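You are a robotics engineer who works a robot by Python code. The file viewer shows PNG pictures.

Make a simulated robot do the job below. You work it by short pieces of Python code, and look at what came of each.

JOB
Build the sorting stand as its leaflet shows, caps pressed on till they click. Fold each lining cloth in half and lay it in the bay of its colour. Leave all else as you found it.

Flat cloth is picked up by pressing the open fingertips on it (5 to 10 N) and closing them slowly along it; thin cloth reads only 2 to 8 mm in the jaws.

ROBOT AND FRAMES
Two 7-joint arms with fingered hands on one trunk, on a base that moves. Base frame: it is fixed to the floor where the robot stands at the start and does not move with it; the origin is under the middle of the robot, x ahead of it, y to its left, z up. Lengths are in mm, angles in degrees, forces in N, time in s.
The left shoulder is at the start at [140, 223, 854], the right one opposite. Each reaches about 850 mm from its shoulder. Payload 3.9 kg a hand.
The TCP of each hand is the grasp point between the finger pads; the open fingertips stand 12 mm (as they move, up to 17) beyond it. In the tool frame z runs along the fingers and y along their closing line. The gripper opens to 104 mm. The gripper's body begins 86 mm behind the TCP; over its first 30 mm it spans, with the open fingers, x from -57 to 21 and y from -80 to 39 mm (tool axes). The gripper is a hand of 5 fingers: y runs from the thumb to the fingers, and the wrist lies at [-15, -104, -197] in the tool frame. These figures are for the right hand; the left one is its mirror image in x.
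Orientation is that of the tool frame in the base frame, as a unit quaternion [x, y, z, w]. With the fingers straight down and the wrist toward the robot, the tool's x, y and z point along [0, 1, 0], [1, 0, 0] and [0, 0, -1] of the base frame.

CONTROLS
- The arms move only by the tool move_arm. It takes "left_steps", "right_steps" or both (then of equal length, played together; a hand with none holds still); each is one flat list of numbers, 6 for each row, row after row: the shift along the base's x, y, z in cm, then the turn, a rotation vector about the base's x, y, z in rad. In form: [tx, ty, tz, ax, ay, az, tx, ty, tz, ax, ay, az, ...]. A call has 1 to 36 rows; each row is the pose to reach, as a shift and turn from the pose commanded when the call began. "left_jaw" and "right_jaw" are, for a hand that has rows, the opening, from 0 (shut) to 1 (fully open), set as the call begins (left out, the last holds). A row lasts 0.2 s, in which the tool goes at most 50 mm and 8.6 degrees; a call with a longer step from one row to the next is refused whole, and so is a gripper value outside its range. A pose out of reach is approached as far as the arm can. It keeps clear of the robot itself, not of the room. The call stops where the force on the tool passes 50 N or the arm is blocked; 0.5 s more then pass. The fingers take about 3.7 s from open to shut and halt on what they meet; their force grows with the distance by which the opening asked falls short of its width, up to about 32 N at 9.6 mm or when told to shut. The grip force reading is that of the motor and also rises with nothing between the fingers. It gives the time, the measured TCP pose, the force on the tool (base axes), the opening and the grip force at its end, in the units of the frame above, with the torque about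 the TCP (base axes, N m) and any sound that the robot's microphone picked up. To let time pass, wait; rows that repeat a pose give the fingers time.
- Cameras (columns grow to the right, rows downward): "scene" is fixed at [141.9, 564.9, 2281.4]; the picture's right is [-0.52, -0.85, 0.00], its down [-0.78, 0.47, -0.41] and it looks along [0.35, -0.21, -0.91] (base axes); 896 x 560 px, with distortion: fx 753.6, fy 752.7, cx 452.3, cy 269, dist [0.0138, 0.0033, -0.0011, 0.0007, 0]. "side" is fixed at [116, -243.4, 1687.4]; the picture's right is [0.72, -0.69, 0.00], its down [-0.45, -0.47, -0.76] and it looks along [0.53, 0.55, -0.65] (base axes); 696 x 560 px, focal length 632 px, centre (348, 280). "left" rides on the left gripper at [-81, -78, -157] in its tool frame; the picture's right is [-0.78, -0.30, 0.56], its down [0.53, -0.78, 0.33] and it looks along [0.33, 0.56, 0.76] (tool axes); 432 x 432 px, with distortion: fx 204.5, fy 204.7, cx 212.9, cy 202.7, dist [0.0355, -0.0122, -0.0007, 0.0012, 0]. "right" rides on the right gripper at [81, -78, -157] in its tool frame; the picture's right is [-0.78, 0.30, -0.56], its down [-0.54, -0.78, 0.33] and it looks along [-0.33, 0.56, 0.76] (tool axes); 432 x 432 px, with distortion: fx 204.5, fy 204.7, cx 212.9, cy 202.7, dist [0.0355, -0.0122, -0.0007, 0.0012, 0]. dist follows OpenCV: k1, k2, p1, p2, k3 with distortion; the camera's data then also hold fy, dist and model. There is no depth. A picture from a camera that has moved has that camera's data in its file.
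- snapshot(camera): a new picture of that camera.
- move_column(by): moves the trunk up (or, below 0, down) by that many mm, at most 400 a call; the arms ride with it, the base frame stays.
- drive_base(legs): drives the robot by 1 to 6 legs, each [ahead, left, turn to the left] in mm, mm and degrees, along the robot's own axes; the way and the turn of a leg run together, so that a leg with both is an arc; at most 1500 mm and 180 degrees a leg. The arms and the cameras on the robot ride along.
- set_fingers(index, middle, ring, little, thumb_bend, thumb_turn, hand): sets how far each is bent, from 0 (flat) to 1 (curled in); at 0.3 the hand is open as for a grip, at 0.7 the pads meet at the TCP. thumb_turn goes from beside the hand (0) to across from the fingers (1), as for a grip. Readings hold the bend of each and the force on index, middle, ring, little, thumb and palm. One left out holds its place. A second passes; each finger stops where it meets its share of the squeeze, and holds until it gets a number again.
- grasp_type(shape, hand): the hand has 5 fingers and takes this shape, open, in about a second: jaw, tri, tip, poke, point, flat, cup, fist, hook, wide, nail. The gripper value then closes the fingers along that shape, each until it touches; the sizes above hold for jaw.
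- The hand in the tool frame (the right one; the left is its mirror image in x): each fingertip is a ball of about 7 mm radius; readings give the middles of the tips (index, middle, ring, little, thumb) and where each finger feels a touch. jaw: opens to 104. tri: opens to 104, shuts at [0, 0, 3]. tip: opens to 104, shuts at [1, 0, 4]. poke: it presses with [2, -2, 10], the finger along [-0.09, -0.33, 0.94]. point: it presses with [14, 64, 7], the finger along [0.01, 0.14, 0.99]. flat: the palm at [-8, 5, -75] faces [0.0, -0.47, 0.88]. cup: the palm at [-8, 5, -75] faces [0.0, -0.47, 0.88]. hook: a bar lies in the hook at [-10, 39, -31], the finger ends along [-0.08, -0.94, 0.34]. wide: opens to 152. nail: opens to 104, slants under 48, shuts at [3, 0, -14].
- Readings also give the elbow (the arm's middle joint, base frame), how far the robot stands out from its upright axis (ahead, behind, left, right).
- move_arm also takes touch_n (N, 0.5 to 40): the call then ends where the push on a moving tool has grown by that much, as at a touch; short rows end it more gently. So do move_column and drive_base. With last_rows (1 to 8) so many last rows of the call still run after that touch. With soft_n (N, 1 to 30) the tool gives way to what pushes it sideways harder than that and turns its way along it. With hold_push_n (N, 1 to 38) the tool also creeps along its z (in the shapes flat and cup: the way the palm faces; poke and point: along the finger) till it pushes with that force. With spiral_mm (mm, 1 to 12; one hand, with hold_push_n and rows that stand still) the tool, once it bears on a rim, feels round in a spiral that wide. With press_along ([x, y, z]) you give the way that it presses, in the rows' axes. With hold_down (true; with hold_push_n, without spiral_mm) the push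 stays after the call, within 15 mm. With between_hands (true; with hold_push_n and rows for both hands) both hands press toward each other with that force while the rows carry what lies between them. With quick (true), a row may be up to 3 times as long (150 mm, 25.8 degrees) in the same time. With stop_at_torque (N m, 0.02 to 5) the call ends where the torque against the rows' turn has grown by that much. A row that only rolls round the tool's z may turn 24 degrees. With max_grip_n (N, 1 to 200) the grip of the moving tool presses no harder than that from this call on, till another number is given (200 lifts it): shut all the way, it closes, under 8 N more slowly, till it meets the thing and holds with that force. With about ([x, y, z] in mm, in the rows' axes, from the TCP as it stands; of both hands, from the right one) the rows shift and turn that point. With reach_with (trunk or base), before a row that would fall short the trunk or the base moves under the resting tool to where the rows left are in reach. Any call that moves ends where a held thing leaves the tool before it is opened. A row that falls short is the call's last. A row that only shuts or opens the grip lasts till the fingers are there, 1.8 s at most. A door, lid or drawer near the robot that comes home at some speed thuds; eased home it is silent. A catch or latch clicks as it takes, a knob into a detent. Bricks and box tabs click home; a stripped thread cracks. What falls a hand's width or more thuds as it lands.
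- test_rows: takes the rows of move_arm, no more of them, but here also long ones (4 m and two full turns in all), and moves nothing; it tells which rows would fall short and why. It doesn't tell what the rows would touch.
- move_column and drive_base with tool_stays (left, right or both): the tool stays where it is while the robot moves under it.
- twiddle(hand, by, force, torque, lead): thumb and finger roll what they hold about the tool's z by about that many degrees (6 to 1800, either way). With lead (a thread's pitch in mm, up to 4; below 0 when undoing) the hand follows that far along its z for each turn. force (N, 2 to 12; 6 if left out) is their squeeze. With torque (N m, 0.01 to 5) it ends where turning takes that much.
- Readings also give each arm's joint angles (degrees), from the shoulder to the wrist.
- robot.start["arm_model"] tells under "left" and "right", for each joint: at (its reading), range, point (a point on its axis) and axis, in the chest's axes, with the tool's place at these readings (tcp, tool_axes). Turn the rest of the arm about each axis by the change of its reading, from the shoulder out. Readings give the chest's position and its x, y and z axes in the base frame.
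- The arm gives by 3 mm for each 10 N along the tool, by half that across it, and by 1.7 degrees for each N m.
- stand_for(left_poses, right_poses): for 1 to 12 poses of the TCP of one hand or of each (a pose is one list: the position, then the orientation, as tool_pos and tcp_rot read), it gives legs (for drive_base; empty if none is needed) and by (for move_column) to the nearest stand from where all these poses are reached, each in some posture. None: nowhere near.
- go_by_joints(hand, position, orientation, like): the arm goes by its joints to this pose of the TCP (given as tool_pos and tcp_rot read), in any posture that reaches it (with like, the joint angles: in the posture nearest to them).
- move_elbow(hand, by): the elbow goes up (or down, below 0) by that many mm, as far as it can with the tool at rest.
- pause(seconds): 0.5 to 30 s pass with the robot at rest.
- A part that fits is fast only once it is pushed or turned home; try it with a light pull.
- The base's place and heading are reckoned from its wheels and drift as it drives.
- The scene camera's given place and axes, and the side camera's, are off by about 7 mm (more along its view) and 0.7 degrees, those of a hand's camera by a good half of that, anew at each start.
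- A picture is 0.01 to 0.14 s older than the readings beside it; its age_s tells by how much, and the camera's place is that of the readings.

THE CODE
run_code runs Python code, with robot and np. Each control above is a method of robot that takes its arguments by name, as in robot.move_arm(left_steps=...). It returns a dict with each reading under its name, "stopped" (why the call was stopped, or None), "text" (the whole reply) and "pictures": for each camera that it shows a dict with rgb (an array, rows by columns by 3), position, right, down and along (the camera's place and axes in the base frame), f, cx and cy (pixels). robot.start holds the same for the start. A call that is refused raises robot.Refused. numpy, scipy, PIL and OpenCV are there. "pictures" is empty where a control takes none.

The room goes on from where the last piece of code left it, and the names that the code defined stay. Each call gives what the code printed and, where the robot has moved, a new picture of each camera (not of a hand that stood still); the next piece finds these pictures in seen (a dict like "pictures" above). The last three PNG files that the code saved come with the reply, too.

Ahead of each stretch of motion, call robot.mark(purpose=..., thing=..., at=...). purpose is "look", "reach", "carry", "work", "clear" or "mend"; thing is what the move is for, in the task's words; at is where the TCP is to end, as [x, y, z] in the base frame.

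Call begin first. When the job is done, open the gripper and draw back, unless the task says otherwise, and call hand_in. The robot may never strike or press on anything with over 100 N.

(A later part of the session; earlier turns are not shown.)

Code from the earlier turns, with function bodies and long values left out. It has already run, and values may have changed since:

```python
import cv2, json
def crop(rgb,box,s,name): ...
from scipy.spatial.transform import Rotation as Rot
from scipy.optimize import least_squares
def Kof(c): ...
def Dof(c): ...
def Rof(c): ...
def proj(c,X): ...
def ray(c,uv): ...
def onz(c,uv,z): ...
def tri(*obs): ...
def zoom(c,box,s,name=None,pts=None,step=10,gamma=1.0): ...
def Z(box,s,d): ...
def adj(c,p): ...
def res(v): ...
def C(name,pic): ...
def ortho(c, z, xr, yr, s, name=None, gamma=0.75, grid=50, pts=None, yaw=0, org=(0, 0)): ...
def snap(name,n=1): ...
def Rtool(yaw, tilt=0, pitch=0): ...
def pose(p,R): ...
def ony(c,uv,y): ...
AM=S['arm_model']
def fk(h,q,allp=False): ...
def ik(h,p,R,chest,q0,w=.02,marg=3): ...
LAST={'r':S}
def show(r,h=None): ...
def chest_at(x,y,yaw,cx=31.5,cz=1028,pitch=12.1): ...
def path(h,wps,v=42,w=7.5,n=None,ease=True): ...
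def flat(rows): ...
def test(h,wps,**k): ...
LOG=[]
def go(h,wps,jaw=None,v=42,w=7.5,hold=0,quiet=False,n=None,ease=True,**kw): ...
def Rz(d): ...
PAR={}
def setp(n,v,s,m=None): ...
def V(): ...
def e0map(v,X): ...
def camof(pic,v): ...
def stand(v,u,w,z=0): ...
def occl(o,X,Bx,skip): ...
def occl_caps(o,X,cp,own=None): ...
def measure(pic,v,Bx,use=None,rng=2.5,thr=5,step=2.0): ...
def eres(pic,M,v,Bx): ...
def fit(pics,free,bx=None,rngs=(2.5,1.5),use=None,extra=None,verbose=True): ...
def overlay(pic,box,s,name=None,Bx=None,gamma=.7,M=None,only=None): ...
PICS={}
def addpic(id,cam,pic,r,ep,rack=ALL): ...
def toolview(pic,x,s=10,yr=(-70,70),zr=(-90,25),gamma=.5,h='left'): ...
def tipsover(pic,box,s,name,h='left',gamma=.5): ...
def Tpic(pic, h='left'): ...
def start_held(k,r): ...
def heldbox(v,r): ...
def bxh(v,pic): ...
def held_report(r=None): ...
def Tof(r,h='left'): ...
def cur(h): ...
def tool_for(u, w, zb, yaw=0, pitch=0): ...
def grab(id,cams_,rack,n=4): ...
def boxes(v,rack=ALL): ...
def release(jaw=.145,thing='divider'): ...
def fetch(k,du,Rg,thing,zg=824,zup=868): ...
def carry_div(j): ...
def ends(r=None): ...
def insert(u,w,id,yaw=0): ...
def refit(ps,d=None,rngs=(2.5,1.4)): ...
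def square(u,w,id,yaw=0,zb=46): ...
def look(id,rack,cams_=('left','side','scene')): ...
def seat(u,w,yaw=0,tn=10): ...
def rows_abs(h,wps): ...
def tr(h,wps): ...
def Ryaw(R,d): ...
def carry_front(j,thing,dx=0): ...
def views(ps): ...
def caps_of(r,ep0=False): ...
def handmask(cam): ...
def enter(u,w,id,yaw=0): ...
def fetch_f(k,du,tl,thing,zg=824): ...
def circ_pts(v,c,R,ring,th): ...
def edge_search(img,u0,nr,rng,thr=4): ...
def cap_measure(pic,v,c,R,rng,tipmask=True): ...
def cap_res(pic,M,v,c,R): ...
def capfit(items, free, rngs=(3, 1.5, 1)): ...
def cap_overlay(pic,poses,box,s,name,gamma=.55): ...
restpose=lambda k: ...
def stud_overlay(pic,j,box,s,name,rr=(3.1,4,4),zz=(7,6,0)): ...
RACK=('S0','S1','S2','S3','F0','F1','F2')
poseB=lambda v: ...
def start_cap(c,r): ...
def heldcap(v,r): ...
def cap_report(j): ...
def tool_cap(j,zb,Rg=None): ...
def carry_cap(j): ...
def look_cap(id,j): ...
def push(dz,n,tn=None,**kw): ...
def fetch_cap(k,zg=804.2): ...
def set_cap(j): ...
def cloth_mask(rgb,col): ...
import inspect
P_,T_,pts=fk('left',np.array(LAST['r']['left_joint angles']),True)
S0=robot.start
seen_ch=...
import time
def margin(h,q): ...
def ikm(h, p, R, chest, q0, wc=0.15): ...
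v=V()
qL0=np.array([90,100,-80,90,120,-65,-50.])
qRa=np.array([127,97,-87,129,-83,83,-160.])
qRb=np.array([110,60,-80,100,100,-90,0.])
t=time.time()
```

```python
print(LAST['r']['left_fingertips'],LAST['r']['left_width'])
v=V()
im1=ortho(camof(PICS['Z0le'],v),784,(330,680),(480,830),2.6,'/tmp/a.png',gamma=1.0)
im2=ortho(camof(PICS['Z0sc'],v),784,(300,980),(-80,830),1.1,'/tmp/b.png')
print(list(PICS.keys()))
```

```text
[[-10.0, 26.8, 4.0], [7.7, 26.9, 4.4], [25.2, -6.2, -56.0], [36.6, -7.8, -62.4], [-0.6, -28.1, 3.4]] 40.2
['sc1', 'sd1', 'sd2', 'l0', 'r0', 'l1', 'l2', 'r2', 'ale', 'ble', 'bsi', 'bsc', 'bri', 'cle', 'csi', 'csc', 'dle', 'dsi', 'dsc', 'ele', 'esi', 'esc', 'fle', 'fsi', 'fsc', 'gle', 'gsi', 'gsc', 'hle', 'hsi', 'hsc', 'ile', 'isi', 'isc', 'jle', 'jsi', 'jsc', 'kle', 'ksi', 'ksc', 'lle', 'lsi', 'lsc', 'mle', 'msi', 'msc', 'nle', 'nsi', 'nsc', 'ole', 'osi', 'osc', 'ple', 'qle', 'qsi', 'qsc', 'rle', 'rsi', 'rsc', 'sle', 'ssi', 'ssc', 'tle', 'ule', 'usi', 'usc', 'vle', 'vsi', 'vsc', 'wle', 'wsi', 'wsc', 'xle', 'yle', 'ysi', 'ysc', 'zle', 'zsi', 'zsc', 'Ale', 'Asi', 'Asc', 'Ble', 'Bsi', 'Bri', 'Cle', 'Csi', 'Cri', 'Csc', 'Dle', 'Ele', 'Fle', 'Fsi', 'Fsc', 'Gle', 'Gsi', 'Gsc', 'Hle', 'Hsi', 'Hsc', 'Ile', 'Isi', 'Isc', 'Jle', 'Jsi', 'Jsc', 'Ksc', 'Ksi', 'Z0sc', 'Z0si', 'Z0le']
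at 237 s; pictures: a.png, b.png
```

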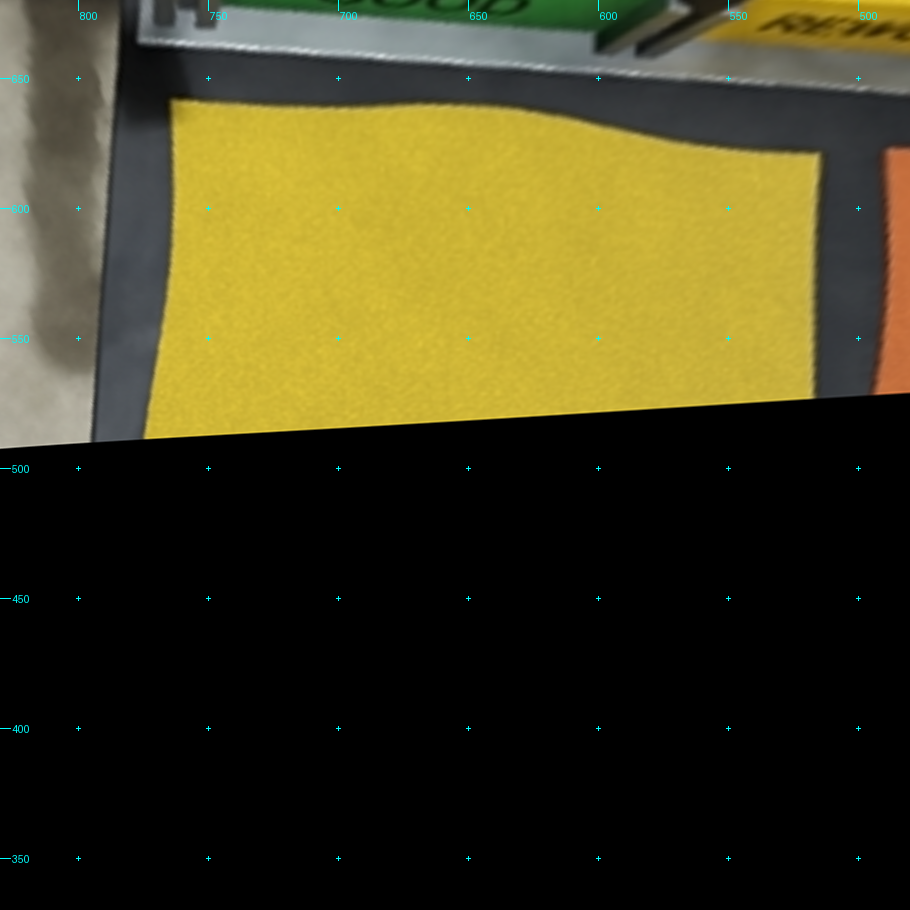

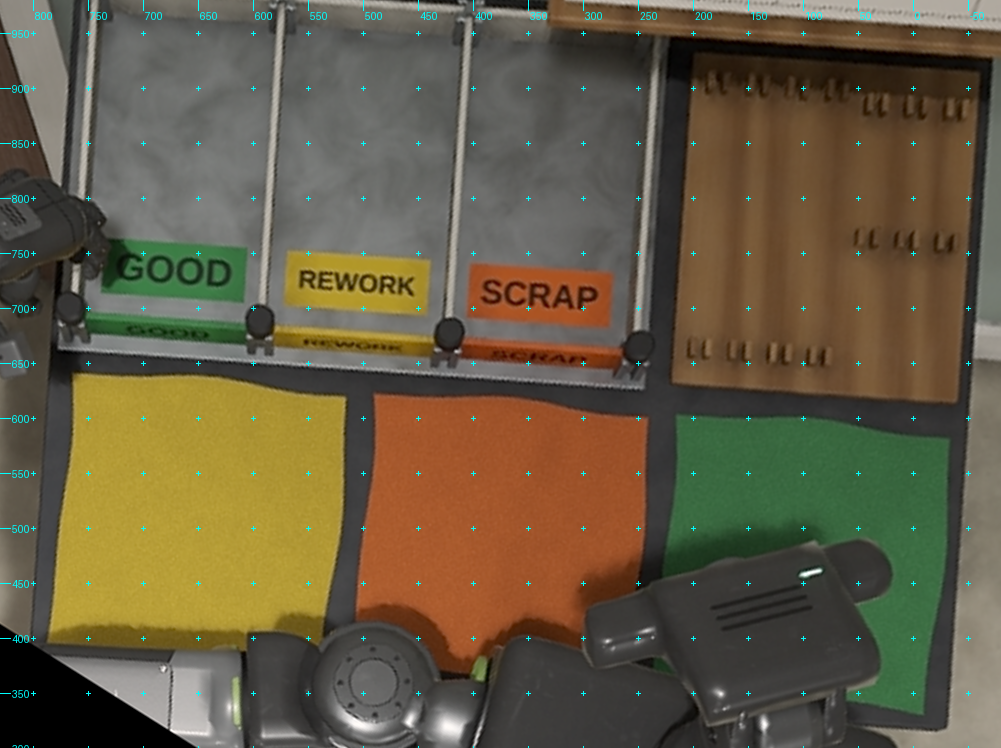

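```python
CL={'y':np.array([(641,763),(619,516),(367,540),(390,788)],float),'o':np.array([(622,491),(600,242),(349,267),(370,515)],float),'g':np.array([(603,216),(582,-33),(331,-5),(352,241)],float)}
def clframe(c):
    C=c.mean(0); d=(c[0]+c[1]-c[2]-c[3]); e=(c[0]+c[3]-c[1]-c[2])
    a=(np.arctan2(d[1],d[0])+np.arctan2(e[1],e[0])-np.pi/2)/2
    return C,np.degrees(a)
for k in CL: print(k,clframe(CL[k]))
C,a=clframe(CL['o']); d=np.array([np.cos(np.radians(a)),np.sin(np.radians(a))])
CH=dict(cx=7.5,cz=1081,pitch=7.7)
for D in (380,410,440):
    b=C-D*d; ch=chest_at(b[0],b[1],a,**CH)
    for z in (795,950):
        A=ikm('left',np.r_[C+85*d,z],Rtool(a-90),ch,qL0); B=ikm('right',np.r_[C-85*d,z],Rtool(a+90),ch,qRb)
        print(D,z,'L',np.round(A[0]),round(A[1],1),np.round(A[2][3]),'R',np.round(B[0]),round(B[1],1),np.round(B[2][3]))
b=C-410*d; ch=chest_at(b[0],b[1],a,**CH)
B=ikm('right',np.r_[C-85*d,900],Rtool(a+90),ch,np.array([100,60,-85,120,100,-90,0.]))
q0=np.array(LAST['r']['right_joint angles']); print(b,np.round(B[0]))
for t in np.linspace(0,1,11):
    P_,T_,pts=fk('right',q0+(B[0]-q0)*t,True); Pw=ch[0]+ch[1]@P_; Tw=ch[1]@T_
    print(round(t,1),np.round(Pw),'z',np.round(Tw[:,2],2),'cam',np.round(Pw+Tw@[88,-88,-170]),'wr',np.round(ch[0]+ch[1]@pts[5]))
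for nm,w0,(bx_,by_) in (('SCRAP',83,(230,345)),('REWORK',249,(230,460)),('GOOD',415,(230,470))):
  for tilt in (15,22):
    for (dw,z) in ((65,950),(-35,825),(-65,950),(35,825)):
        ch=chest_at(bx_,by_,-4,**CH)
        pL=stand(v,231,w0+dw); pL[2]=z; pR=stand(v,61,w0+dw); pR[2]=z
        A=ikm('left',pL,Rtool(-94,tilt),ch,qL0); B=ikm('right',pR,Rtool(86,-tilt),ch,qRb)
        print(nm,tilt,dw,z,'L',np.round(A[0]),round(A[1],1),'| R',np.round(B[0]),round(B[1],1),np.round(B[2][3]))
```

```text
y (array([504.25, 651.75]), np.float64(-5.379185219595169))
o (array([485.25, 378.75]), np.float64(-5.254403911776185))
g (array([467.  , 104.75]), np.float64(-5.438336549972295))
380 795 L [ 87.  30. -90.  94.  99. -53. -33.] 0.0 [ 472.  749. 1021.] R [ 78.  38. -88. 130.  71. -56.   2.] 0.0 [369. -20. 985.]
380 950 L [103.  30. -85.  95. 112. -64. -28.] 0.0 [ 476.  749. 1107.] R [ 96.  36. -73. 131.  96. -66.   7.] 0.0 [ 391.  -13. 1075.]
410 795 L [ 87.  27. -89.  86. 103. -54. -39.] 0.0 [ 448.  737. 1021.] R [ 80.  37. -87. 124.  76. -54.  -4.] 0.0 [343. -15. 992.]
410 950 L [103.  27. -85.  87. 114. -66. -33.] 0.0 [ 451.  737. 1106.] R [ 96.  35. -74. 125.  98. -66.   0.] 0.0 [ 361.  -10. 1074.]
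440 795 L [ 87.  24. -89.  77. 107. -56. -45.] 0.0 [ 424.  722. 1022.] R [ 81.  36. -87. 119.  81. -54. -10.] 0.0 [317.  -9. 996.]
440 950 L [102.  24. -83.  78. 114. -69. -38.] 0.0 [ 427.  722. 1100.] R [ 96.  35. -74. 119. 100. -67.  -5.] 0.0 [ 334.   -4. 1073.]
[ 76.97 416.3 ] [ 91.  36. -78. 127.  91. -63.  -0.]
0.0 [ 389.   22. 1016.] z [ 0.  0. -1.] cam [ 287.   93. 1186.] wr [ 289.  -11. 1213.]
0.1 [ 398.  136. 1045.] z [-0.08  0.46 -0.89] cam [ 310.  118. 1235.] wr [ 314.   13. 1212.]
0.2 [ 393.  227. 1100.] z [-0.23  0.81 -0.54] cam [ 347.  120. 1276.] wr [ 337.   38. 1207.]
0.3 [ 398.  284. 1168.] z [-0.3   0.95 -0.02] cam [ 401.  110. 1287.] wr [ 358.   66. 1198.]
0.4 [ 428.  309. 1225.] z [-0.15  0.87  0.46] cam [ 459.  103. 1256.] wr [ 377.   95. 1187.]
0.5 [ 483.  316. 1245.] z [0.22 0.66 0.72] cam [ 497.  114. 1189.] wr [ 391.  125. 1174.]
0.6 [ 541.  322. 1214.] z [0.66 0.43 0.61] cam [ 497.  145. 1109.] wr [ 402.  156. 1159.]
0.7 [ 575.  337. 1138.] z [0.94 0.28 0.18] cam [ 457.  189. 1046.] wr [ 409.  187. 1143.]
0.8 [ 563.  360. 1040.] z [ 0.9   0.2  -0.38] cam [ 395.  234. 1022.] wr [ 412.  219. 1127.]
0.9 [499. 380. 952.] z [ 0.54  0.13 -0.83] cam [ 338.  273. 1036.] wr [ 411.  250. 1112.]
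1.0 [401. 387. 900.] z [-0. -0. -1.] cam [ 305.  307. 1070.] wr [ 406.  281. 1097.]
SCRAP 15 65 950 L [101.  25. -83.  57. 113. -68. -66.] 0.0 | R [ 99.  16. -79.  95.  87. -62. -16.] 0.0 [ 572.   23. 1086.]
SCRAP 15 -35 825 L [ 91.  12. -88.  51. 110. -54. -65.] 0.0 | R [ 88.  34. -89. 104.  82. -49. -25.] 0.0 [ 526.  -66. 1031.]
SCRAP 15 -65 950 L [102.   7. -85.  47. 111. -64. -59.] 0.0 | R [ 96.  37. -75. 106.  94. -64. -27.] 0.0 [ 517.  -83. 1073.]
SCRAP 15 35 825 L [ 91.  21. -87.  56. 112. -56. -69.] 0.0 | R [ 89.  22. -90.  98.  78. -49. -17.] 0.0 [ 558.   -8. 1031.]
SCRAP 22 65 950 L [100.  29. -83.  66. 109. -61. -64.] 0.0 | R [ 99.  18. -81. 100.  79. -60. -12.] 0.0 [ 570.   16. 1088.]
SCRAP 22 -35 825 L [ 91.  16. -90.  61. 103. -46. -60.] 0.0 | R [ 89.  35. -91. 109.  71. -45. -18.] 0.0 [ 522.  -73. 1035.]
SCRAP 22 -65 950 L [102.  12. -86.  58. 105. -56. -55.] 0.0 | R [ 94.  39. -74. 111.  86. -62. -24.] 0.0 [ 512.  -90. 1065.]
SCRAP 22 35 825 L [ 91.  26. -89.  65. 107. -48. -67.] 0.0 | R [ 90.  23. -92. 103.  66. -47. -11.] 0.0 [ 556.  -14. 1032.]
REWORK 15 65 950 L [101.  28. -82.  53. 116. -72. -72.] 0.0 | R [100.   8. -81.  86.  87. -60. -16.] 0.0 [ 583.  187. 1094.]
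REWORK 15 -35 825 L [ 91.  18. -89.  52. 113. -56. -70.] 0.0 | R [ 90.  25. -90.  98.  80. -48. -21.] 0.0 [ 552.   93. 1034.]
REWORK 15 -65 950 L [102.  13. -84.  49. 112. -66. -63.] 0.0 | R [ 97.  29. -77. 101.  91. -63. -23.] 0.0 [ 545.   73. 1076.]
REWORK 15 35 825 L [ 91.  26. -87.  54. 116. -59. -76.] 0.0 | R [ 92.  13. -93.  90.  79. -47. -15.] 0.0 [ 575.  155. 1042.]
REWORK 22 65 950 L [102.  33. -86.  63. 115. -62. -72.] 0.0 | R [ 99.   9. -80.  91.  77. -60. -12.] 0.0 [ 582.  182. 1086.]
REWORK 22 -35 825 L [ 91.  22. -90.  62. 107. -48. -67.] 0.0 | R [ 90.  26. -92. 104.  69. -46. -14.] 0.0 [ 549.   87. 1036.]
REWORK 22 -65 950 L [102.  18. -85.  60. 107. -58. -59.] 0.0 | R [ 97.  30. -78. 106.  83. -60. -20.] 0.0 [ 540.   65. 1077.]
REWORK 22 35 825 L [ 90.  30. -88.  63. 111. -51. -74.] 0.0 | R [ 89.  14. -91.  96.  66. -48. -10.] 0.0 [ 572.  150. 1028.]
GOOD 15 65 950 L [101.  35. -80.  37. 119. -85. -92.] 0.0 | R [107. -22. -90.  49.  98. -54. -23.] 0.0 [ 560.  363. 1124.]
GOOD 15 -35 825 L [ 90.  32. -85.  51. 119. -65. -86.] 0.0 | R [ 90.  -2. -90.  76.  77. -49. -15.] 0.0 [ 584.  250. 1030.]
GOOD 15 -65 950 L [103.  30. -86.  52. 120. -72. -76.] 0.0 | R [101.   3. -82.  81.  86. -60. -16.] 0.0 [ 585.  223. 1096.]
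GOOD 15 35 825 L [ 89.  35. -83.  44. 120. -71. -95.] 0.0 | R [ 90. -15. -90.  60.  79. -49. -19.] 0.0 [ 573.  326. 1033.]
GOOD 22 65 950 L [ 99.  42. -78.  51. 118. -76. -91.] 0.0 | R [107. -20. -90.  57.  87. -51. -16.] 0.0 [ 564.  353. 1124.]
GOOD 22 -35 825 L [ 90.  38. -87.  61. 118. -55. -86.] 0.0 | R [ 88.  -1. -90.  82.  65. -49.  -9.] 0.0 [ 583.  244. 1024.]
GOOD 22 -65 950 L [103.  35. -88.  62. 118. -63. -75.] 0.0 | R [ 99.   4. -81.  87.  76. -60. -12.] 0.0 [ 585.  217. 1088.]
GOOD 22 35 825 L [ 89.  41. -86.  55. 122. -61. -95.] 0.0 | R [ 88. -14. -90.  66.  67. -48. -12.] 0.0 [ 574.  318. 1026.]
at 237 s; pictures: none, as the robot has not moved
```

```python
def base(): return np.array(LAST['r']['robot x, y, heading'],float)
def legs_to(targets,b=None):
    b=base() if b is None else np.array(b,float); L=[]
    for t in targets:
        t=np.array(t,float); dth=t[2]-b[2]; th=np.radians(dth)
        dl=Rz(-(b[2]+dth/2))[:2,:2]@(t[:2]-b[:2])
        if abs(th)>1e-6: dl=dl/(np.sin(th/2)/(th/2))
        L.append([round(float(dl[0]),1),round(float(dl[1]),1),round(float(dth),2)]); b=t
    return L
print(Rz(90))
L=legs_to([(77,416,-5.25)]); print(L)
robot.mark(purpose='reach',thing='orange lining cloth',at=[570.,371.,795.])
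r=robot.drive_base(legs=L); show(r)
pics=grab('Z1',['scene','side','left','right'],RACK)
```

```text
[[ 0. -1.  0.]
 [ 1.  0.  0.]
 [ 0.  0.  1.]]
[[-140.4, 85.7, 10.35]]
t 238.4 stopped None base [80.1, 411.5, -5.4] chest [86.9, 414.6, 1081.5]
left p [464.3, 942.0, 918.0] F [0.5, -0.2, -0.1] M [0.04, 0.08, -0.02] w 40.2 g 0.1 ff [0.0, 0.0, 0.1, 0.0, 0.1, 0.1]
    q [90.4, 107.6, -78.3, 93.8, 120.3, -70.3, -50.4] el [100.0, 956.0, 1091.0]
right p [393.2, 20.7, 1016.7] F [-0.1, -0.2, 0.3] M [0.03, 0.0, 0.01] w 103.7 g 0.1 ff [0.1, 0.0, 0.0, 0.0, 0.1, 0.0]
    q [128.9, 96.7, -87.8, 129.1, -83.3, 82.9, -160.4] el [60.0, -137.0, 1068.0]
at 238 s; pictures: scene, right, left, side
```

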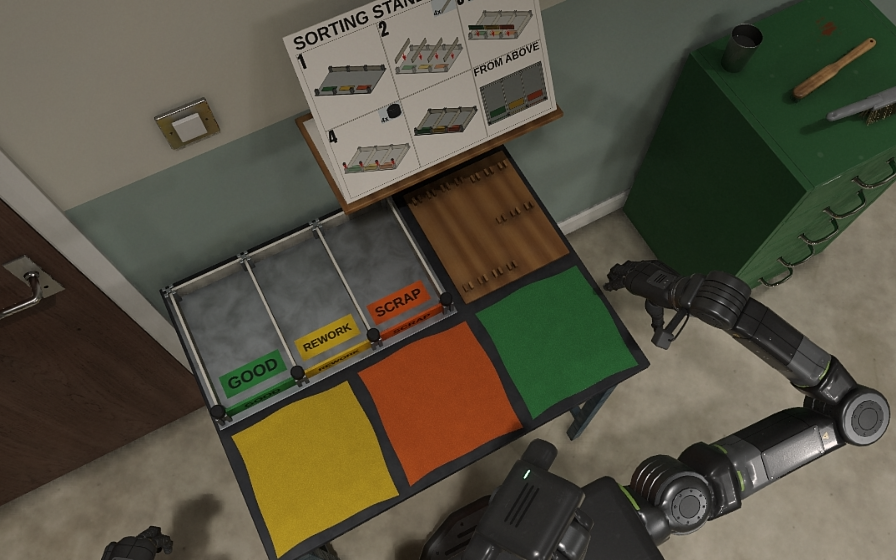

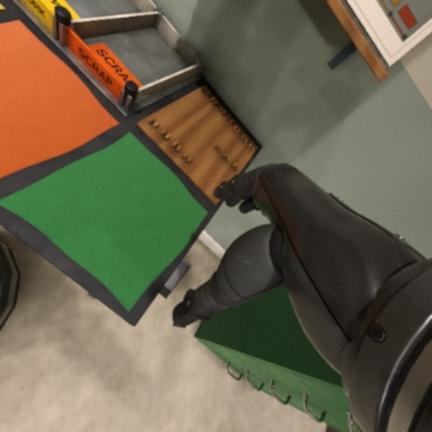

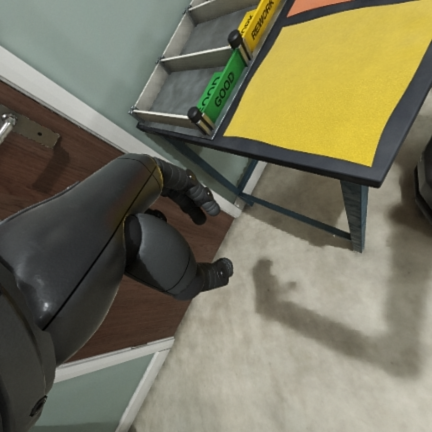

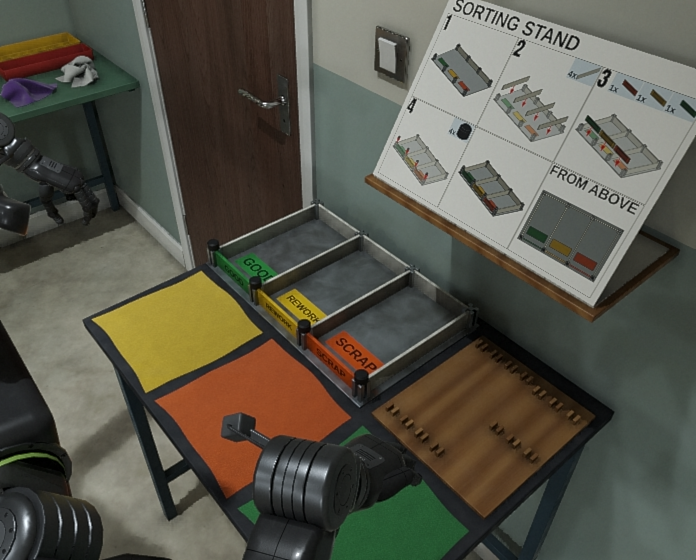

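```python
from scipy.spatial import cKDTree
_camof0=globals().get('_camof0',camof)
def dmap(dr,X,inv=False):
    # odo -> world (frame in which the stand was measured); dr=(dx,dy,deg) about (600,400)
    X=np.asarray(X,float); o=np.array([600,400,0.]); t=np.array([dr[0],dr[1],0])
    return (X-o-t)@Rz(dr[2])+o if inv else (X-o)@Rz(dr[2]).T+o+t
def camof(pic,v):
    c=_camof0(pic,v)
    if pic.get('dr'):
        dr=v[pic['dr']]; c=dict(c); c['position']=dmap(dr,c['position']); R=Rz(dr[2])
        for a in('right','down','along'): c[a]=R@c[a]
    return c
def contour_px(pic,col,minarea=800,S=3):
    rgb=cv2.resize(np.asarray(pic['pic']['rgb']).astype(np.float32),None,fx=S,fy=S,interpolation=cv2.INTER_CUBIC)
    m=cloth_mask(rgb,col).astype(np.uint8)
    m=cv2.morphologyEx(m,cv2.MORPH_OPEN,np.ones((5,5),np.uint8))
    cs,_=cv2.findContours(m,cv2.RETR_EXTERNAL,cv2.CHAIN_APPROX_NONE)
    cs=[c[:,0,:] for c in cs if cv2.contourArea(c)>minarea*S*S]
    if not cs: return np.zeros((0,2))
    c=max(cs,key=len); H,W=m.shape
    ok=(c[:,0]>6)&(c[:,0]<W-7)&(c[:,1]>6)&(c[:,1]<H-7)
    # refine on the half-way brightness along the normal
    n=np.roll(c,-6,0)-np.roll(c,6,0); n=np.c_[n[:,1],-n[:,0]].astype(float); n/=np.linalg.norm(n,axis=1,keepdims=True)+1e-9
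    ch=rgb.max(2)-rgb.min(2); ts=np.arange(-9,10)
    from scipy.ndimage import map_coordinates
    pr=np.stack([map_coordinates(ch,[c[:,1]+n[:,1]*t,c[:,0]+n[:,0]*t],order=1,mode='nearest') for t in ts],1)
    g=np.abs(np.gradient(pr,axis=1))**2; off=(g*ts).sum(1)/(g.sum(1)+1e-9)
    q=c+n*off[:,None]
    return ((q[ok]+.5)/S-.5)[::3]
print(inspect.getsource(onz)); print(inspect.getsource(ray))
v=V()
REF={k:onz(camof(PICS['Z1sc'],v),contour_px(PICS['Z1sc'],k),784)[:,:2] for k in 'yog'}
for k in REF:
    cc=cv2.minAreaRect(REF[k].astype(np.float32)); M=cv2.moments(REF[k].astype(np.float32)); print(k,len(REF[k]),cc,M['m10']/M['m00'],M['m01']/M['m00'],M['m00'])
```

```text
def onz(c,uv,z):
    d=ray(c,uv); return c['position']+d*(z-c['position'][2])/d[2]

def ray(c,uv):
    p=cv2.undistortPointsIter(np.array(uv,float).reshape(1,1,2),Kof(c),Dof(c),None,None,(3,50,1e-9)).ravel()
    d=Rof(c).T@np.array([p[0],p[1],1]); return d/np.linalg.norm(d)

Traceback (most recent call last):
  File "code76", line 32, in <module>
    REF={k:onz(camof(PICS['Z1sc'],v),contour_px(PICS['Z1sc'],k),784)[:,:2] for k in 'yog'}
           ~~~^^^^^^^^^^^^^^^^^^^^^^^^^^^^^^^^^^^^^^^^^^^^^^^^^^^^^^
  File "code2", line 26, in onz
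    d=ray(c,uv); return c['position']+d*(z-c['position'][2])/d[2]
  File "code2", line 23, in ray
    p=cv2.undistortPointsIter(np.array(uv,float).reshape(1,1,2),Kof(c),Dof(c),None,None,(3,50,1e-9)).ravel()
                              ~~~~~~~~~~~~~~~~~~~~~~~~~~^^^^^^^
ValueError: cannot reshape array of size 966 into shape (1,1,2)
at 238 s; pictures: none, as the robot has not moved
```

```python
def onzN(c,uv,z):
    uv=np.asarray(uv,float).reshape(-1,1,2)
    if len(uv)==0: return np.zeros((0,3))
    p=cv2.undistortPointsIter(uv,Kof(c),Dof(c),None,None,(3,50,1e-9)).reshape(-1,2)
    d=np.c_[p,np.ones(len(p))]@Rof(c); return c['position']+d*((z-c['position'][2])/d[:,2])[:,None]
v=V()
REF={k:onzN(camof(PICS['Z1sc'],v),contour_px(PICS['Z1sc'],k),784)[:,:2] for k in 'yog'}
for k in REF:
    cc=cv2.minAreaRect(REF[k].astype(np.float32)); M=cv2.moments(REF[k].astype(np.float32)); print(k,len(REF[k]),cc,M['m10']/M['m00'],M['m01']/M['m00'],M['m00'])
def refn(P):
    t=np.roll(P,-3,0)-np.roll(P,3,0); n=np.c_[t[:,1],-t[:,0]]; return n/np.linalg.norm(n,axis=1,keepdims=True)
def icp(items,dr0=(0,0,0),verbose=True,prior=(10,10,.6)):
    # items: (pic id, colour); pictures taken in the odo frame
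    v=V(); obs=[(k,onzN(_camof0(PICS[i],v),contour_px(PICS[i],k),784),_camof0(PICS[i],v)['position']) for i,k in items]
    dr=np.array(dr0,float)
    for gate in (25,12,6,4):
        M=[]
        for k,X,o in obs:
            if len(X)==0: continue
            Y=dmap(dr,X)[:,:2]; dd,j=cKDTree(REF[k]).query(Y); ok=dd<gate
            M.append((X[ok],REF[k][j[ok]],refn(REF[k])[j[ok]],300/np.linalg.norm(X[ok]-o,axis=1),len(X)))
        f=lambda d:np.concatenate([((dmap(d,X)[:,:2]-Q)*N).sum(1)*w*.3 for X,Q,N,w,_ in M]+[(d-dr0)/np.array(prior)])
        o_=least_squares(f,dr,loss='soft_l1',f_scale=.4); dr=o_.x
    if verbose: print(items,'dr',dr,[(len(X),n,round(float(np.median(abs(((dmap(dr,X)[:,:2]-Q)*N).sum(1)))),2)) for X,Q,N,w,n in M])
    return dr
icp([('Z1le','y')]); icp([('Z1ri','g'),('Z1ri','o')]); dr1=icp([('Z1le','y'),('Z1ri','g'),('Z1ri','o')]); icp([('Z0le','y')])
```

```text
y 483 ((507.3034973144531, 647.8233642578125), (256.3420104980469, 261.1817932128906), 84.46743774414062) 508.15228497567244 648.6765437431059 62309.85795669537
o 666 ((1081.817626953125, 34.069976806640625), (578.010498046875, 294.7250061035156), 85.8395767211914) 989.1607849163378 107.28358101313519 17294.99143506022
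g 1231 ((617.4204711914062, -659.361328125), (529.6055908203125, 943.87939453125), 32.67967987060547) 620.4941237562873 -630.1690441839702 342938.226163374
[('Z1le', 'y')] dr [-2.52  1.5  -0.05] [(521, 521, 0.52)]
numpy/_core/fromnumeric.py:3860: RuntimeWarning: Mean of empty slice.
  return _methods._mean(a, axis=axis, dtype=dtype,
numpy/_core/_methods.py:144: RuntimeWarning: invalid value encountered in scalar divide
  ret = ret.dtype.type(ret / rcount)
[('Z1ri', 'g'), ('Z1ri', 'o')] dr [ 15.14 -12.82  -1.78] [(41, 512, 1.95), (0, 248, nan)]
[('Z1le', 'y'), ('Z1ri', 'g'), ('Z1ri', 'o')] dr [-2.36  1.57 -0.02] [(521, 521, 0.52), (28, 512, 1.25), (0, 248, nan)]
[('Z0le', 'y')] dr [-1.42  0.18 -0.07] [(426, 426, 0.18)]
at 238 s; pictures: none, as the robot has not moved
```

```python
from scipy.ndimage import map_coordinates
SEED={k:np.r_[clframe(CL[k])[0],784] for k in CL}
def contour_px(pic,col,S=3,seed=None,zone=230,step=3):
    rgb=cv2.resize(np.asarray(pic['pic']['rgb']).astype(np.float32),None,fx=S,fy=S,interpolation=cv2.INTER_CUBIC)
    m=cloth_mask(rgb,col).astype(np.uint8)
    m=cv2.morphologyEx(m,cv2.MORPH_OPEN,np.ones((5,5),np.uint8))
    cs,_=cv2.findContours(m,cv2.RETR_EXTERNAL,cv2.CHAIN_APPROX_NONE)
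    seed=SEED[col] if seed is None else seed; cam=camof(pic,V()); best=[]
    for c in cs:
        if cv2.contourArea(c)<300*S*S: continue
        X=onzN(cam,c[::10,0,:]/S,seed[2]); fr=(np.linalg.norm(X[:,:2]-seed[:2],axis=1)<zone).mean()
        if fr>.9: best.append(c[:,0,:])
    if not best: return np.zeros((0,2))
    c=max(best,key=len); H,W=m.shape
    ok=(c[:,0]>9)&(c[:,0]<W-10)&(c[:,1]>9)&(c[:,1]<H-10)
    n=np.roll(c,-6,0)-np.roll(c,6,0); n=np.c_[n[:,1],-n[:,0]].astype(float); n/=np.linalg.norm(n,axis=1,keepdims=True)+1e-9
    ch=rgb.max(2)-rgb.min(2); ts=np.arange(-9,10)
    pr=np.stack([map_coordinates(ch,[c[:,1]+n[:,1]*t,c[:,0]+n[:,0]*t],order=1,mode='nearest') for t in ts],1)
    g=np.abs(np.gradient(pr,axis=1))**2; off=(g*ts).sum(1)/(g.sum(1)+1e-9)
    q=c+n*off[:,None]
    return ((q[ok]+.5)/S-.5)[::step]
v=V()
REF={k:onzN(camof(PICS['Z1sc'],v),contour_px(PICS['Z1sc'],k),784)[:,:2] for k in 'yog'}
CEN={}
for k in REF:
    cc=cv2.minAreaRect(REF[k].astype(np.float32)); M=cv2.moments(REF[k].astype(np.float32)); CEN[k]=np.array([M['m10']/M['m00'],M['m01']/M['m00']])
    C,a=clframe(CL[k]); Q=(REF[k]-C)@Rz(a)[:2,:2]
    cor=[Q[np.argmax(Q@np.array(s))] for s in ((1,1),(1,-1),(-1,-1),(-1,1))]
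    print(k,len(REF[k]),CEN[k],round(M['m00']),'centroid in cloth frame',(CEN[k]-C)@Rz(a)[:2,:2],'corners',np.round(cor,1).tolist())
    for u0 in (-85,0,85):
        s=abs(Q[:,0]-u0)<8; print('   u',u0,Q[s&(Q[:,1]>0),1].mean().round(1),Q[s&(Q[:,1]<0),1].mean().round(1))
icp([('Z1le','y')]); icp([('Z1ri','g'),('Z1ri','o')]); dr1=icp([('Z1le','y'),('Z1ri','g'),('Z1ri','o')]); icp([('Z0le','y'),('Z0le','o')])
```

```text
y 480 [508.17 648.66] 62296 centroid in cloth frame [ 4.19 -2.71] corners [[124.7, 123.0], [126.2, -123.3], [-123.5, -123.7], [-123.6, 124.9]]
   u -85 122.8 -123.9
   u 0 122.6 -131.3
   u 85 120.0 -126.9
o 443 [489.32 374.29] 62239 centroid in cloth frame [ 4.46 -4.07] corners [[125.3, 121.0], [126.1, -125.1], [-123.1, -124.7], [-125.2, 122.8]]
   u -85 121.5 -125.0
   u 0 121.2 -132.6
   u 85 118.4 -128.2
g 424 [470.4 100. ] 62143 centroid in cloth frame [ 3.83 -4.4 ] corners [[122.9, 121.9], [125.8, -124.4], [-123.1, -126.0], [-125.4, 122.3]]
   u -85 120.8 -125.6
   u 0 120.8 -132.8
   u 85 118.3 -128.3
[('Z1le', 'y')] dr [-2.53  1.48 -0.05] [(511, 513, 0.51)]
[('Z1ri', 'g'), ('Z1ri', 'o')] dr [-2.1   1.34  0.09] [(460, 460, 0.29), (246, 246, 0.24)]
[('Z1le', 'y'), ('Z1ri', 'g'), ('Z1ri', 'o')] dr [-1.97  1.45  0.06] [(511, 513, 0.43), (460, 460, 0.36), (246, 246, 0.24)]
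[('Z0le', 'y'), ('Z0le', 'o')] dr [-1.63  0.15 -0.12] [(424, 424, 0.17), (178, 178, 0.12)]
at 238 s; pictures: none, as the robot has not moved
```

```python
DR=dr1.copy()
def W2O(X): return dmap(DR,np.asarray(X,float),inv=True)
def pinch_pts(k,half=85,z=795.):
    C,a=clframe(CL[k]); R=Rz(a); off={'y':(2,-1.5),'o':(2,-2.7),'g':(1.5,-3)}[k]
    c=np.r_[C,z]+R@[off[0],off[1],0]
    return W2O(c+R@[half,0,0]),W2O(c-R@[half,0,0]),a-DR[2]
pL,pR,a=pinch_pts('o'); print(pL,pR,a)
robot.mark(purpose='reach',thing='orange lining cloth',at=[float(x) for x in pR])
r=robot.grasp_type(shape='tri',hand='right'); show(r,'right')
try:
    r=robot.go_by_joints(hand='right',position=[float(pR[0]),float(pR[1]),905.],orientation=[float(x) for x in Rtool(a+90).as_quat()],like=[91,36,-78,127,91,-63,0]); show(r); print(r['text'][-400:])
except robot.Refused as e: print('refused',e)
```

```text
[573.57 366.67 795.  ] [404.3  382.41 795.  ] -5.312729439455594
t 239.3 stopped None base [80.0, 411.6, -5.4] chest [87.8, 414.1, 1081.5]
right p [394.2, 20.1, 1016.0] F [-0.1, -0.2, 0.0] M [0.06, -0.02, 0.01] w 102.2 g 0.0 ff [0.1, 0.1, 0.0, 0.0, 0.0, 0.0]
    q [128.9, 96.7, -87.8, 129.1, -83.3, 82.9, -160.4] el [60.0, -137.0, 1068.0]
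t 245.7 stopped None base [80.0, 411.5, -5.4] chest [89.2, 415.3, 1081.2]
left p [466.3, 941.8, 917.3] F [0.5, -0.4, -0.1] M [0.06, 0.06, -0.01] w 40.2 g 0.1 ff [0.0, 0.0, 0.0, 0.0, 0.1, 0.0]
    q [90.4, 107.7, -78.1, 94.0, 120.2, -70.3, -50.2] el [100.0, 956.0, 1091.0]
right p [404.7, 382.6, 905.0] F [-0.1, -0.1, -0.1] M [0.05, -0.02, 0.0] w 102.1 g 0.1 ff [0.0, 0.0, 0.0, 0.1, 0.0, 0.0]
    q [90.3, 36.8, -76.4, 127.4, 90.8, -63.8, -0.2] el [361.0, -18.0, 1046.0]
6.7, -7.7, -62.1], [-0.3, -60.0, 1.4]]
right_joint angles: [90.3, 36.8, -76.4, 127.4, 90.8, -63.8, -0.2]
right_elbow: [361.0, -18.0, 1046.0]
trunk travel left (down, up): [-198.0, 193.0]
robot x, y, heading: [80.0, 411.5, -5.4]
stands out: [400.0, 420.0, 690.0, 470.0]
chest position: [89.2, 415.3, 1081.2]
chest axes: [[0.9865, -0.0939, -0.1342], [0.0945, 0.9955, -0.0018], [0.1337, -0.0109, 0.991]]
at 246 s; pictures: scene, right, side
```

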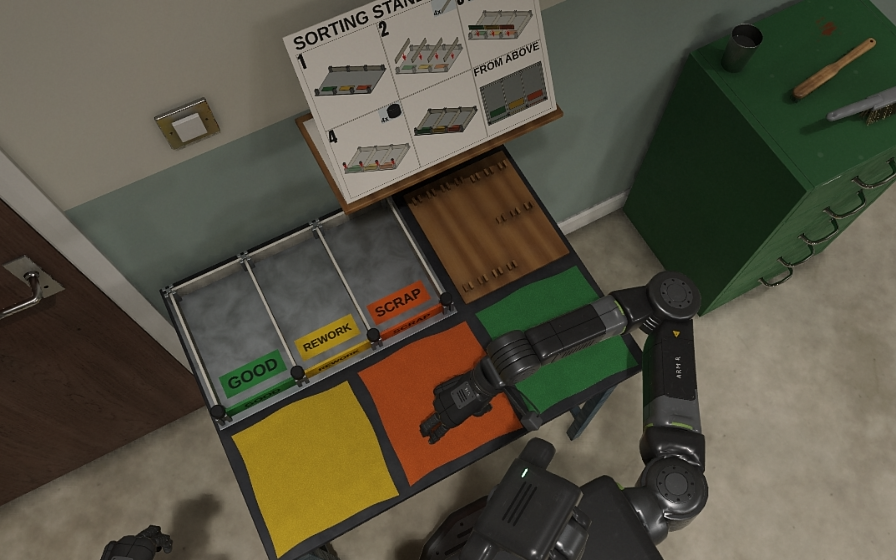

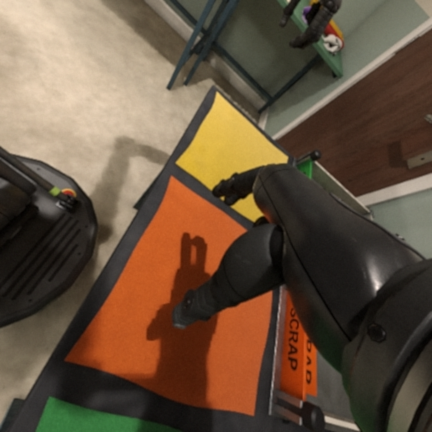

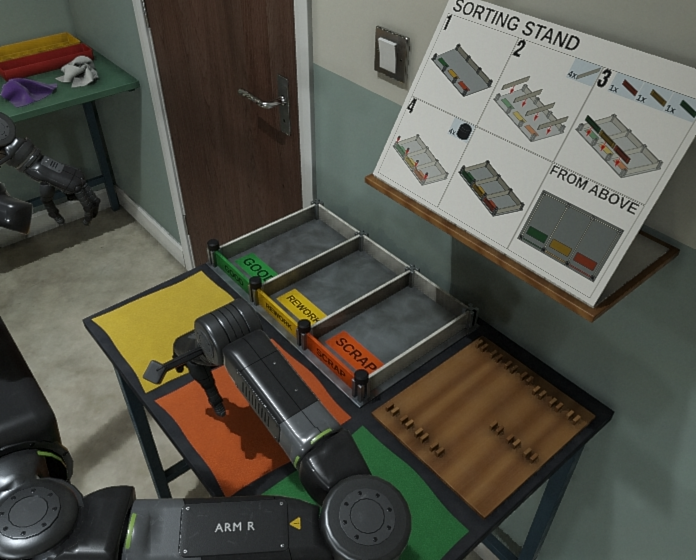

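```python
def rows2(wl,wr,v=42,w=7.5,ease=True,hold=0):
    N=max(len(path('left',wl,v,w,None,ease)),len(path('right',wr,v,w,None,ease)))
    A=path('left',wl,v,w,N,ease); B=path('right',wr,v,w,N,ease)
    if hold: A=np.vstack([A]+[A[-1:]]*hold); B=np.vstack([B]+[B[-1:]]*hold)
    return A,B
def go2(wl,wr,jaw=None,v=42,w=7.5,ease=True,hold=0,quiet=False,**kw):
    A,B=rows2(wl,wr,v,w,ease,hold); a=dict(left_steps=flat(A),right_steps=flat(B))
    if jaw is not None: a.update(left_jaw=float(jaw),right_jaw=float(jaw))
    r=robot.move_arm(**a,**kw); LAST['r']=r; LOG.append(r)
    if not quiet: show(r)
    return r
def test2(wl,wr,**k):
    A,B=rows2(wl,wr,**k); t=robot.test_rows(left_steps=flat(A),right_steps=flat(B)); print(len(A),'rows:',t['text'][:700]); return t
def at(p,z): return np.array([p[0],p[1],z])
RL,RR=Rtool(a-90),Rtool(a+90)
wl=[(np.array([540,640,905.]),Rtool(-72)),(at(pL,860)+[-3,45,0],Rtool(a-87)),(at(pL,822),RL),(at(pL,802),RL)]
wr=[(at(pR,802),RR)]
t=test2(wl,wr)
```

```text
18 rows: every row is in reach
left fingertips at the last pose, as now bent (base frame): [[561.0, 340.0, 798.0], [578.0, 339.0, 798.0], [598.0, 371.0, 858.0], [610.0, 371.0, 864.0], [575.0, 394.0, 799.0]]
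right fingertips at the last pose, as now bent (base frame): [[401.0, 441.0, 799.0], [418.0, 440.0, 798.0], [428.0, 373.0, 857.0], [439.0, 371.0, 864.0], [398.0, 322.0, 800.0]]
at 246 s; pictures: scene, side
```

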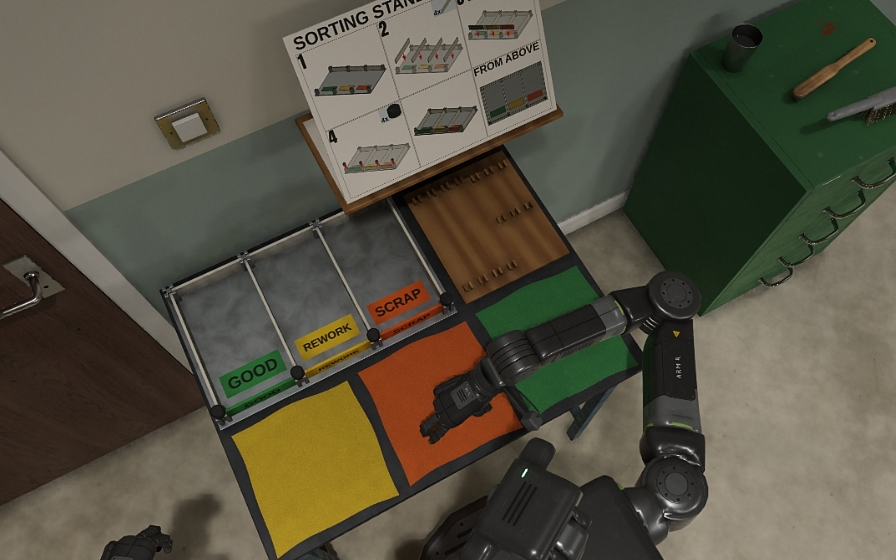

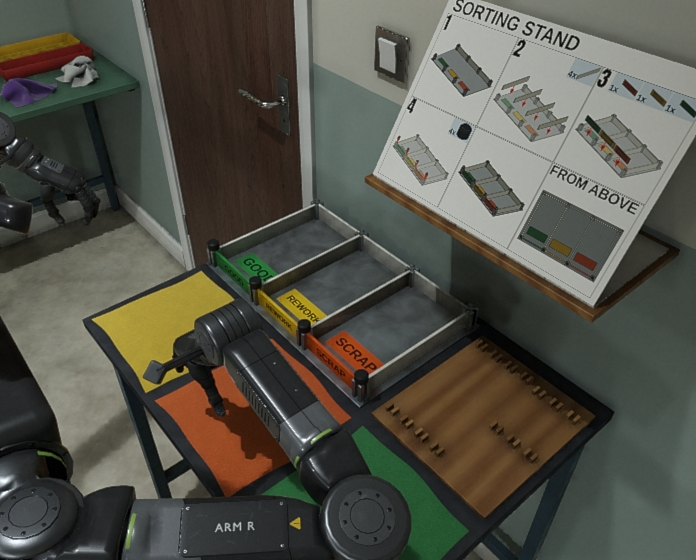

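```python
robot.mark(purpose='reach',thing='orange lining cloth',at=[float(x) for x in pL])
r=go2(wl,wr,jaw=.52,max_grip_n=20)
print(r['left_fingertips'],r['right_fingertips'])
pics=grab('Z2',['left','right'],RACK)
print(icp([('Z2le','o')]),icp([('Z2ri','o')]))
```

```text
t 250.5 stopped None base [80.0, 411.5, -5.4] chest [90.5, 413.1, 1082.1]
left p [572.4, 366.4, 802.8] F [0.7, -0.5, 0.1] M [0.08, 0.1, -0.06] w 52.2 g 0.0 ff [0.0, 0.0, 0.0, 0.0, 0.0, 0.1]
    q [84.5, 27.5, -84.6, 88.1, 99.0, -57.4, -35.9] el [453.0, 737.0, 1011.0]
right p [404.0, 381.7, 802.0] F [0.0, 0.0, 0.0] M [0.02, -0.01, 0.0] w 53.4 g 0.0 ff [0.0, 0.1, 0.0, 0.0, 0.0, 0.0]
    q [77.9, 37.5, -84.7, 126.0, 75.3, -56.6, -3.5] el [345.0, -20.0, 988.0]
    left joints allow a turn about the tool's z of : [130.0, -110.0]
    right joints allow a turn about the tool's z of : [140.0, -190.0]
[[-9.5, 34.3, 4.1], [8.1, 33.1, 4.5], [25.2, -6.2, -56.0], [36.6, -7.8, -62.4], [0.3, -35.2, 2.3]] [[7.7, 35.0, 4.2], [-8.8, 34.0, 2.7], [-25.4, -7.0, -54.5], [-36.7, -7.7, -62.1], [0.8, -35.0, 3.1]]
[('Z2le', 'o')] dr [-2.44  0.73 -0.26] [(503, 922, 0.25)]
[('Z2ri', 'o')] dr [-2.11  2.34  0.06] [(472, 955, 0.16)]
[-2.44  0.73 -0.26] [-2.11  2.34  0.06]
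at 251 s; pictures: scene, right, left, side
```

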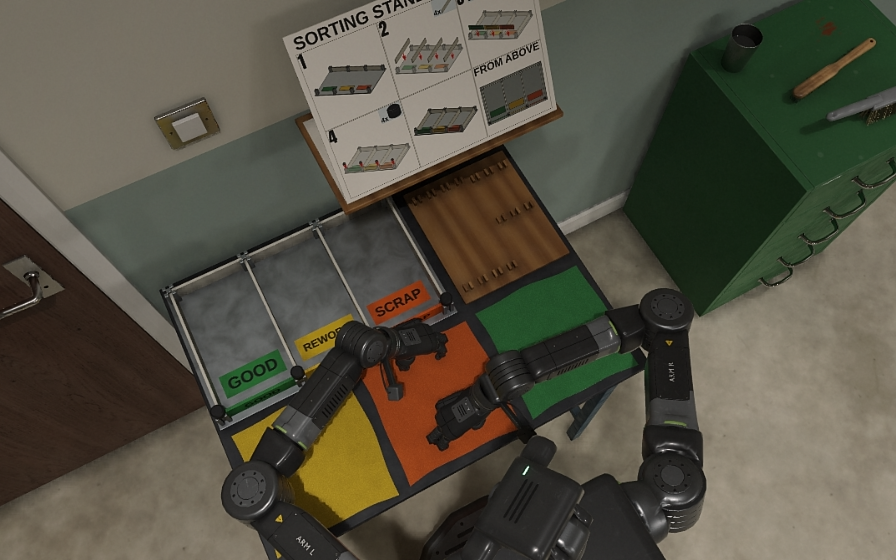

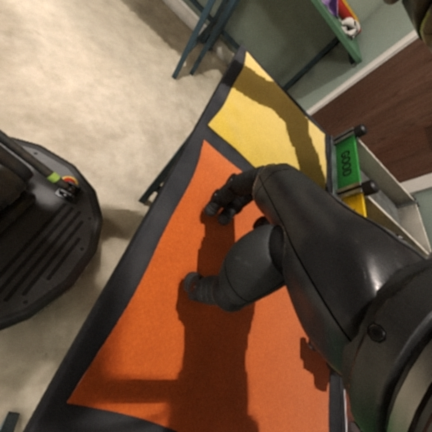

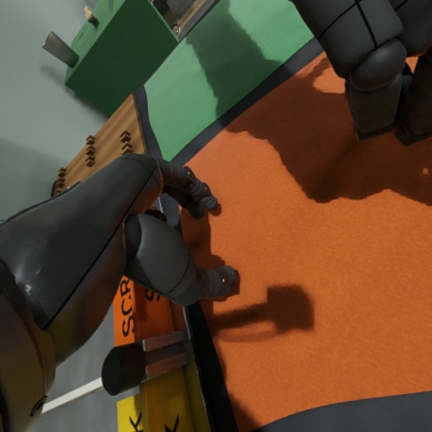

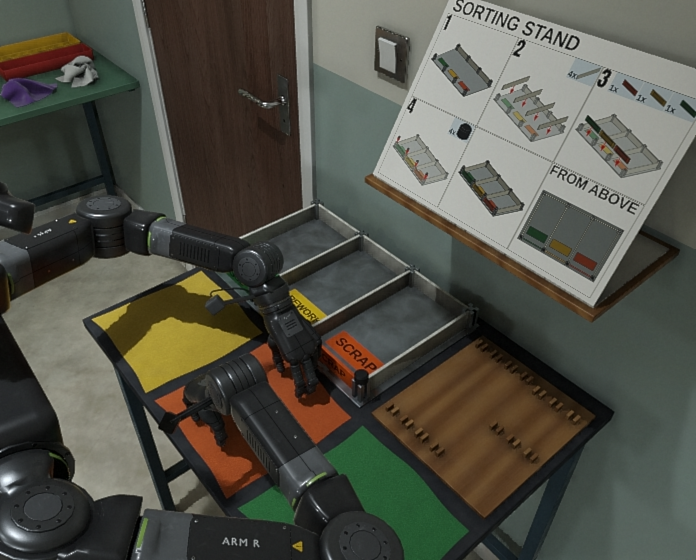

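```python
def still2(n,**kw):
    z=[0.]*(6*n); r=robot.move_arm(left_steps=z,right_steps=z,**kw); LOG.append(r); show(r); return r
robot.mark(purpose='work',thing='orange lining cloth',at=[float(x) for x in pL])
r=still2(5,hold_push_n=7)
print(r['left_fingertips'],r['right_fingertips']); print(r['text'][-300:])
```

```text
t 252.1 stopped None base [80.0, 411.5, -5.4] chest [89.0, 413.2, 1082.4]
left p [572.7, 366.0, 791.9] F [0.4, 0.3, 7.1] M [-0.04, 0.13, -0.06] w 52.2 g 0.1 ff [0.1, 0.1, 0.0, 0.0, 0.0, 0.1]
    q [83.1, 27.3, -84.6, 87.3, 98.6, -56.4, -37.0] el [451.0, 736.1, 1004.0]
right p [403.9, 383.4, 792.2] F [-0.2, -0.5, 9.9] M [0.24, 0.01, -0.02] w 53.3 g 0.0 ff [0.0, 0.0, 0.1, 0.0, 0.1, 0.1]
    q [76.5, 37.5, -85.3, 125.2, 73.9, -55.4, -4.3] el [343.0, -19.0, 981.0]
    left_mean force : [0.86, -0.35, 2.06]
    right_mean force : [-0.15, -0.41, 3.1]
    left joints allow a turn about the tool's z of : [130.0, -110.0]
    right joints allow a turn about the tool's z of : [140.0, -190.0]
[[-8.7, 32.9, 4.3], [9.0, 33.1, 4.6], [25.2, -6.2, -56.0], [36.6, -7.8, -62.4], [0.3, -35.2, 2.3]] [[8.9, 33.5, 3.2], [-9.0, 33.1, 4.0], [-25.4, -7.0, -54.5], [-36.7, -7.7, -62.1], [1.0, -35.5, 2.2]]
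n about the tool's z of: [140.0, -190.0]
trunk travel left (down, up): [-198.0, 193.0]
robot x, y, heading: [80.0, 411.5, -5.4]
stands out: [560.0, 420.0, 420.0, 470.0]
chest position: [89.0, 413.2, 1082.4]
chest axes: [[0.9867, -0.0936, -0.1331], [0.0945, 0.9955, 0.0002], [0.1324, -0.0127, 0.9911]]
at 252 s; pictures: scene, right, left, side
```

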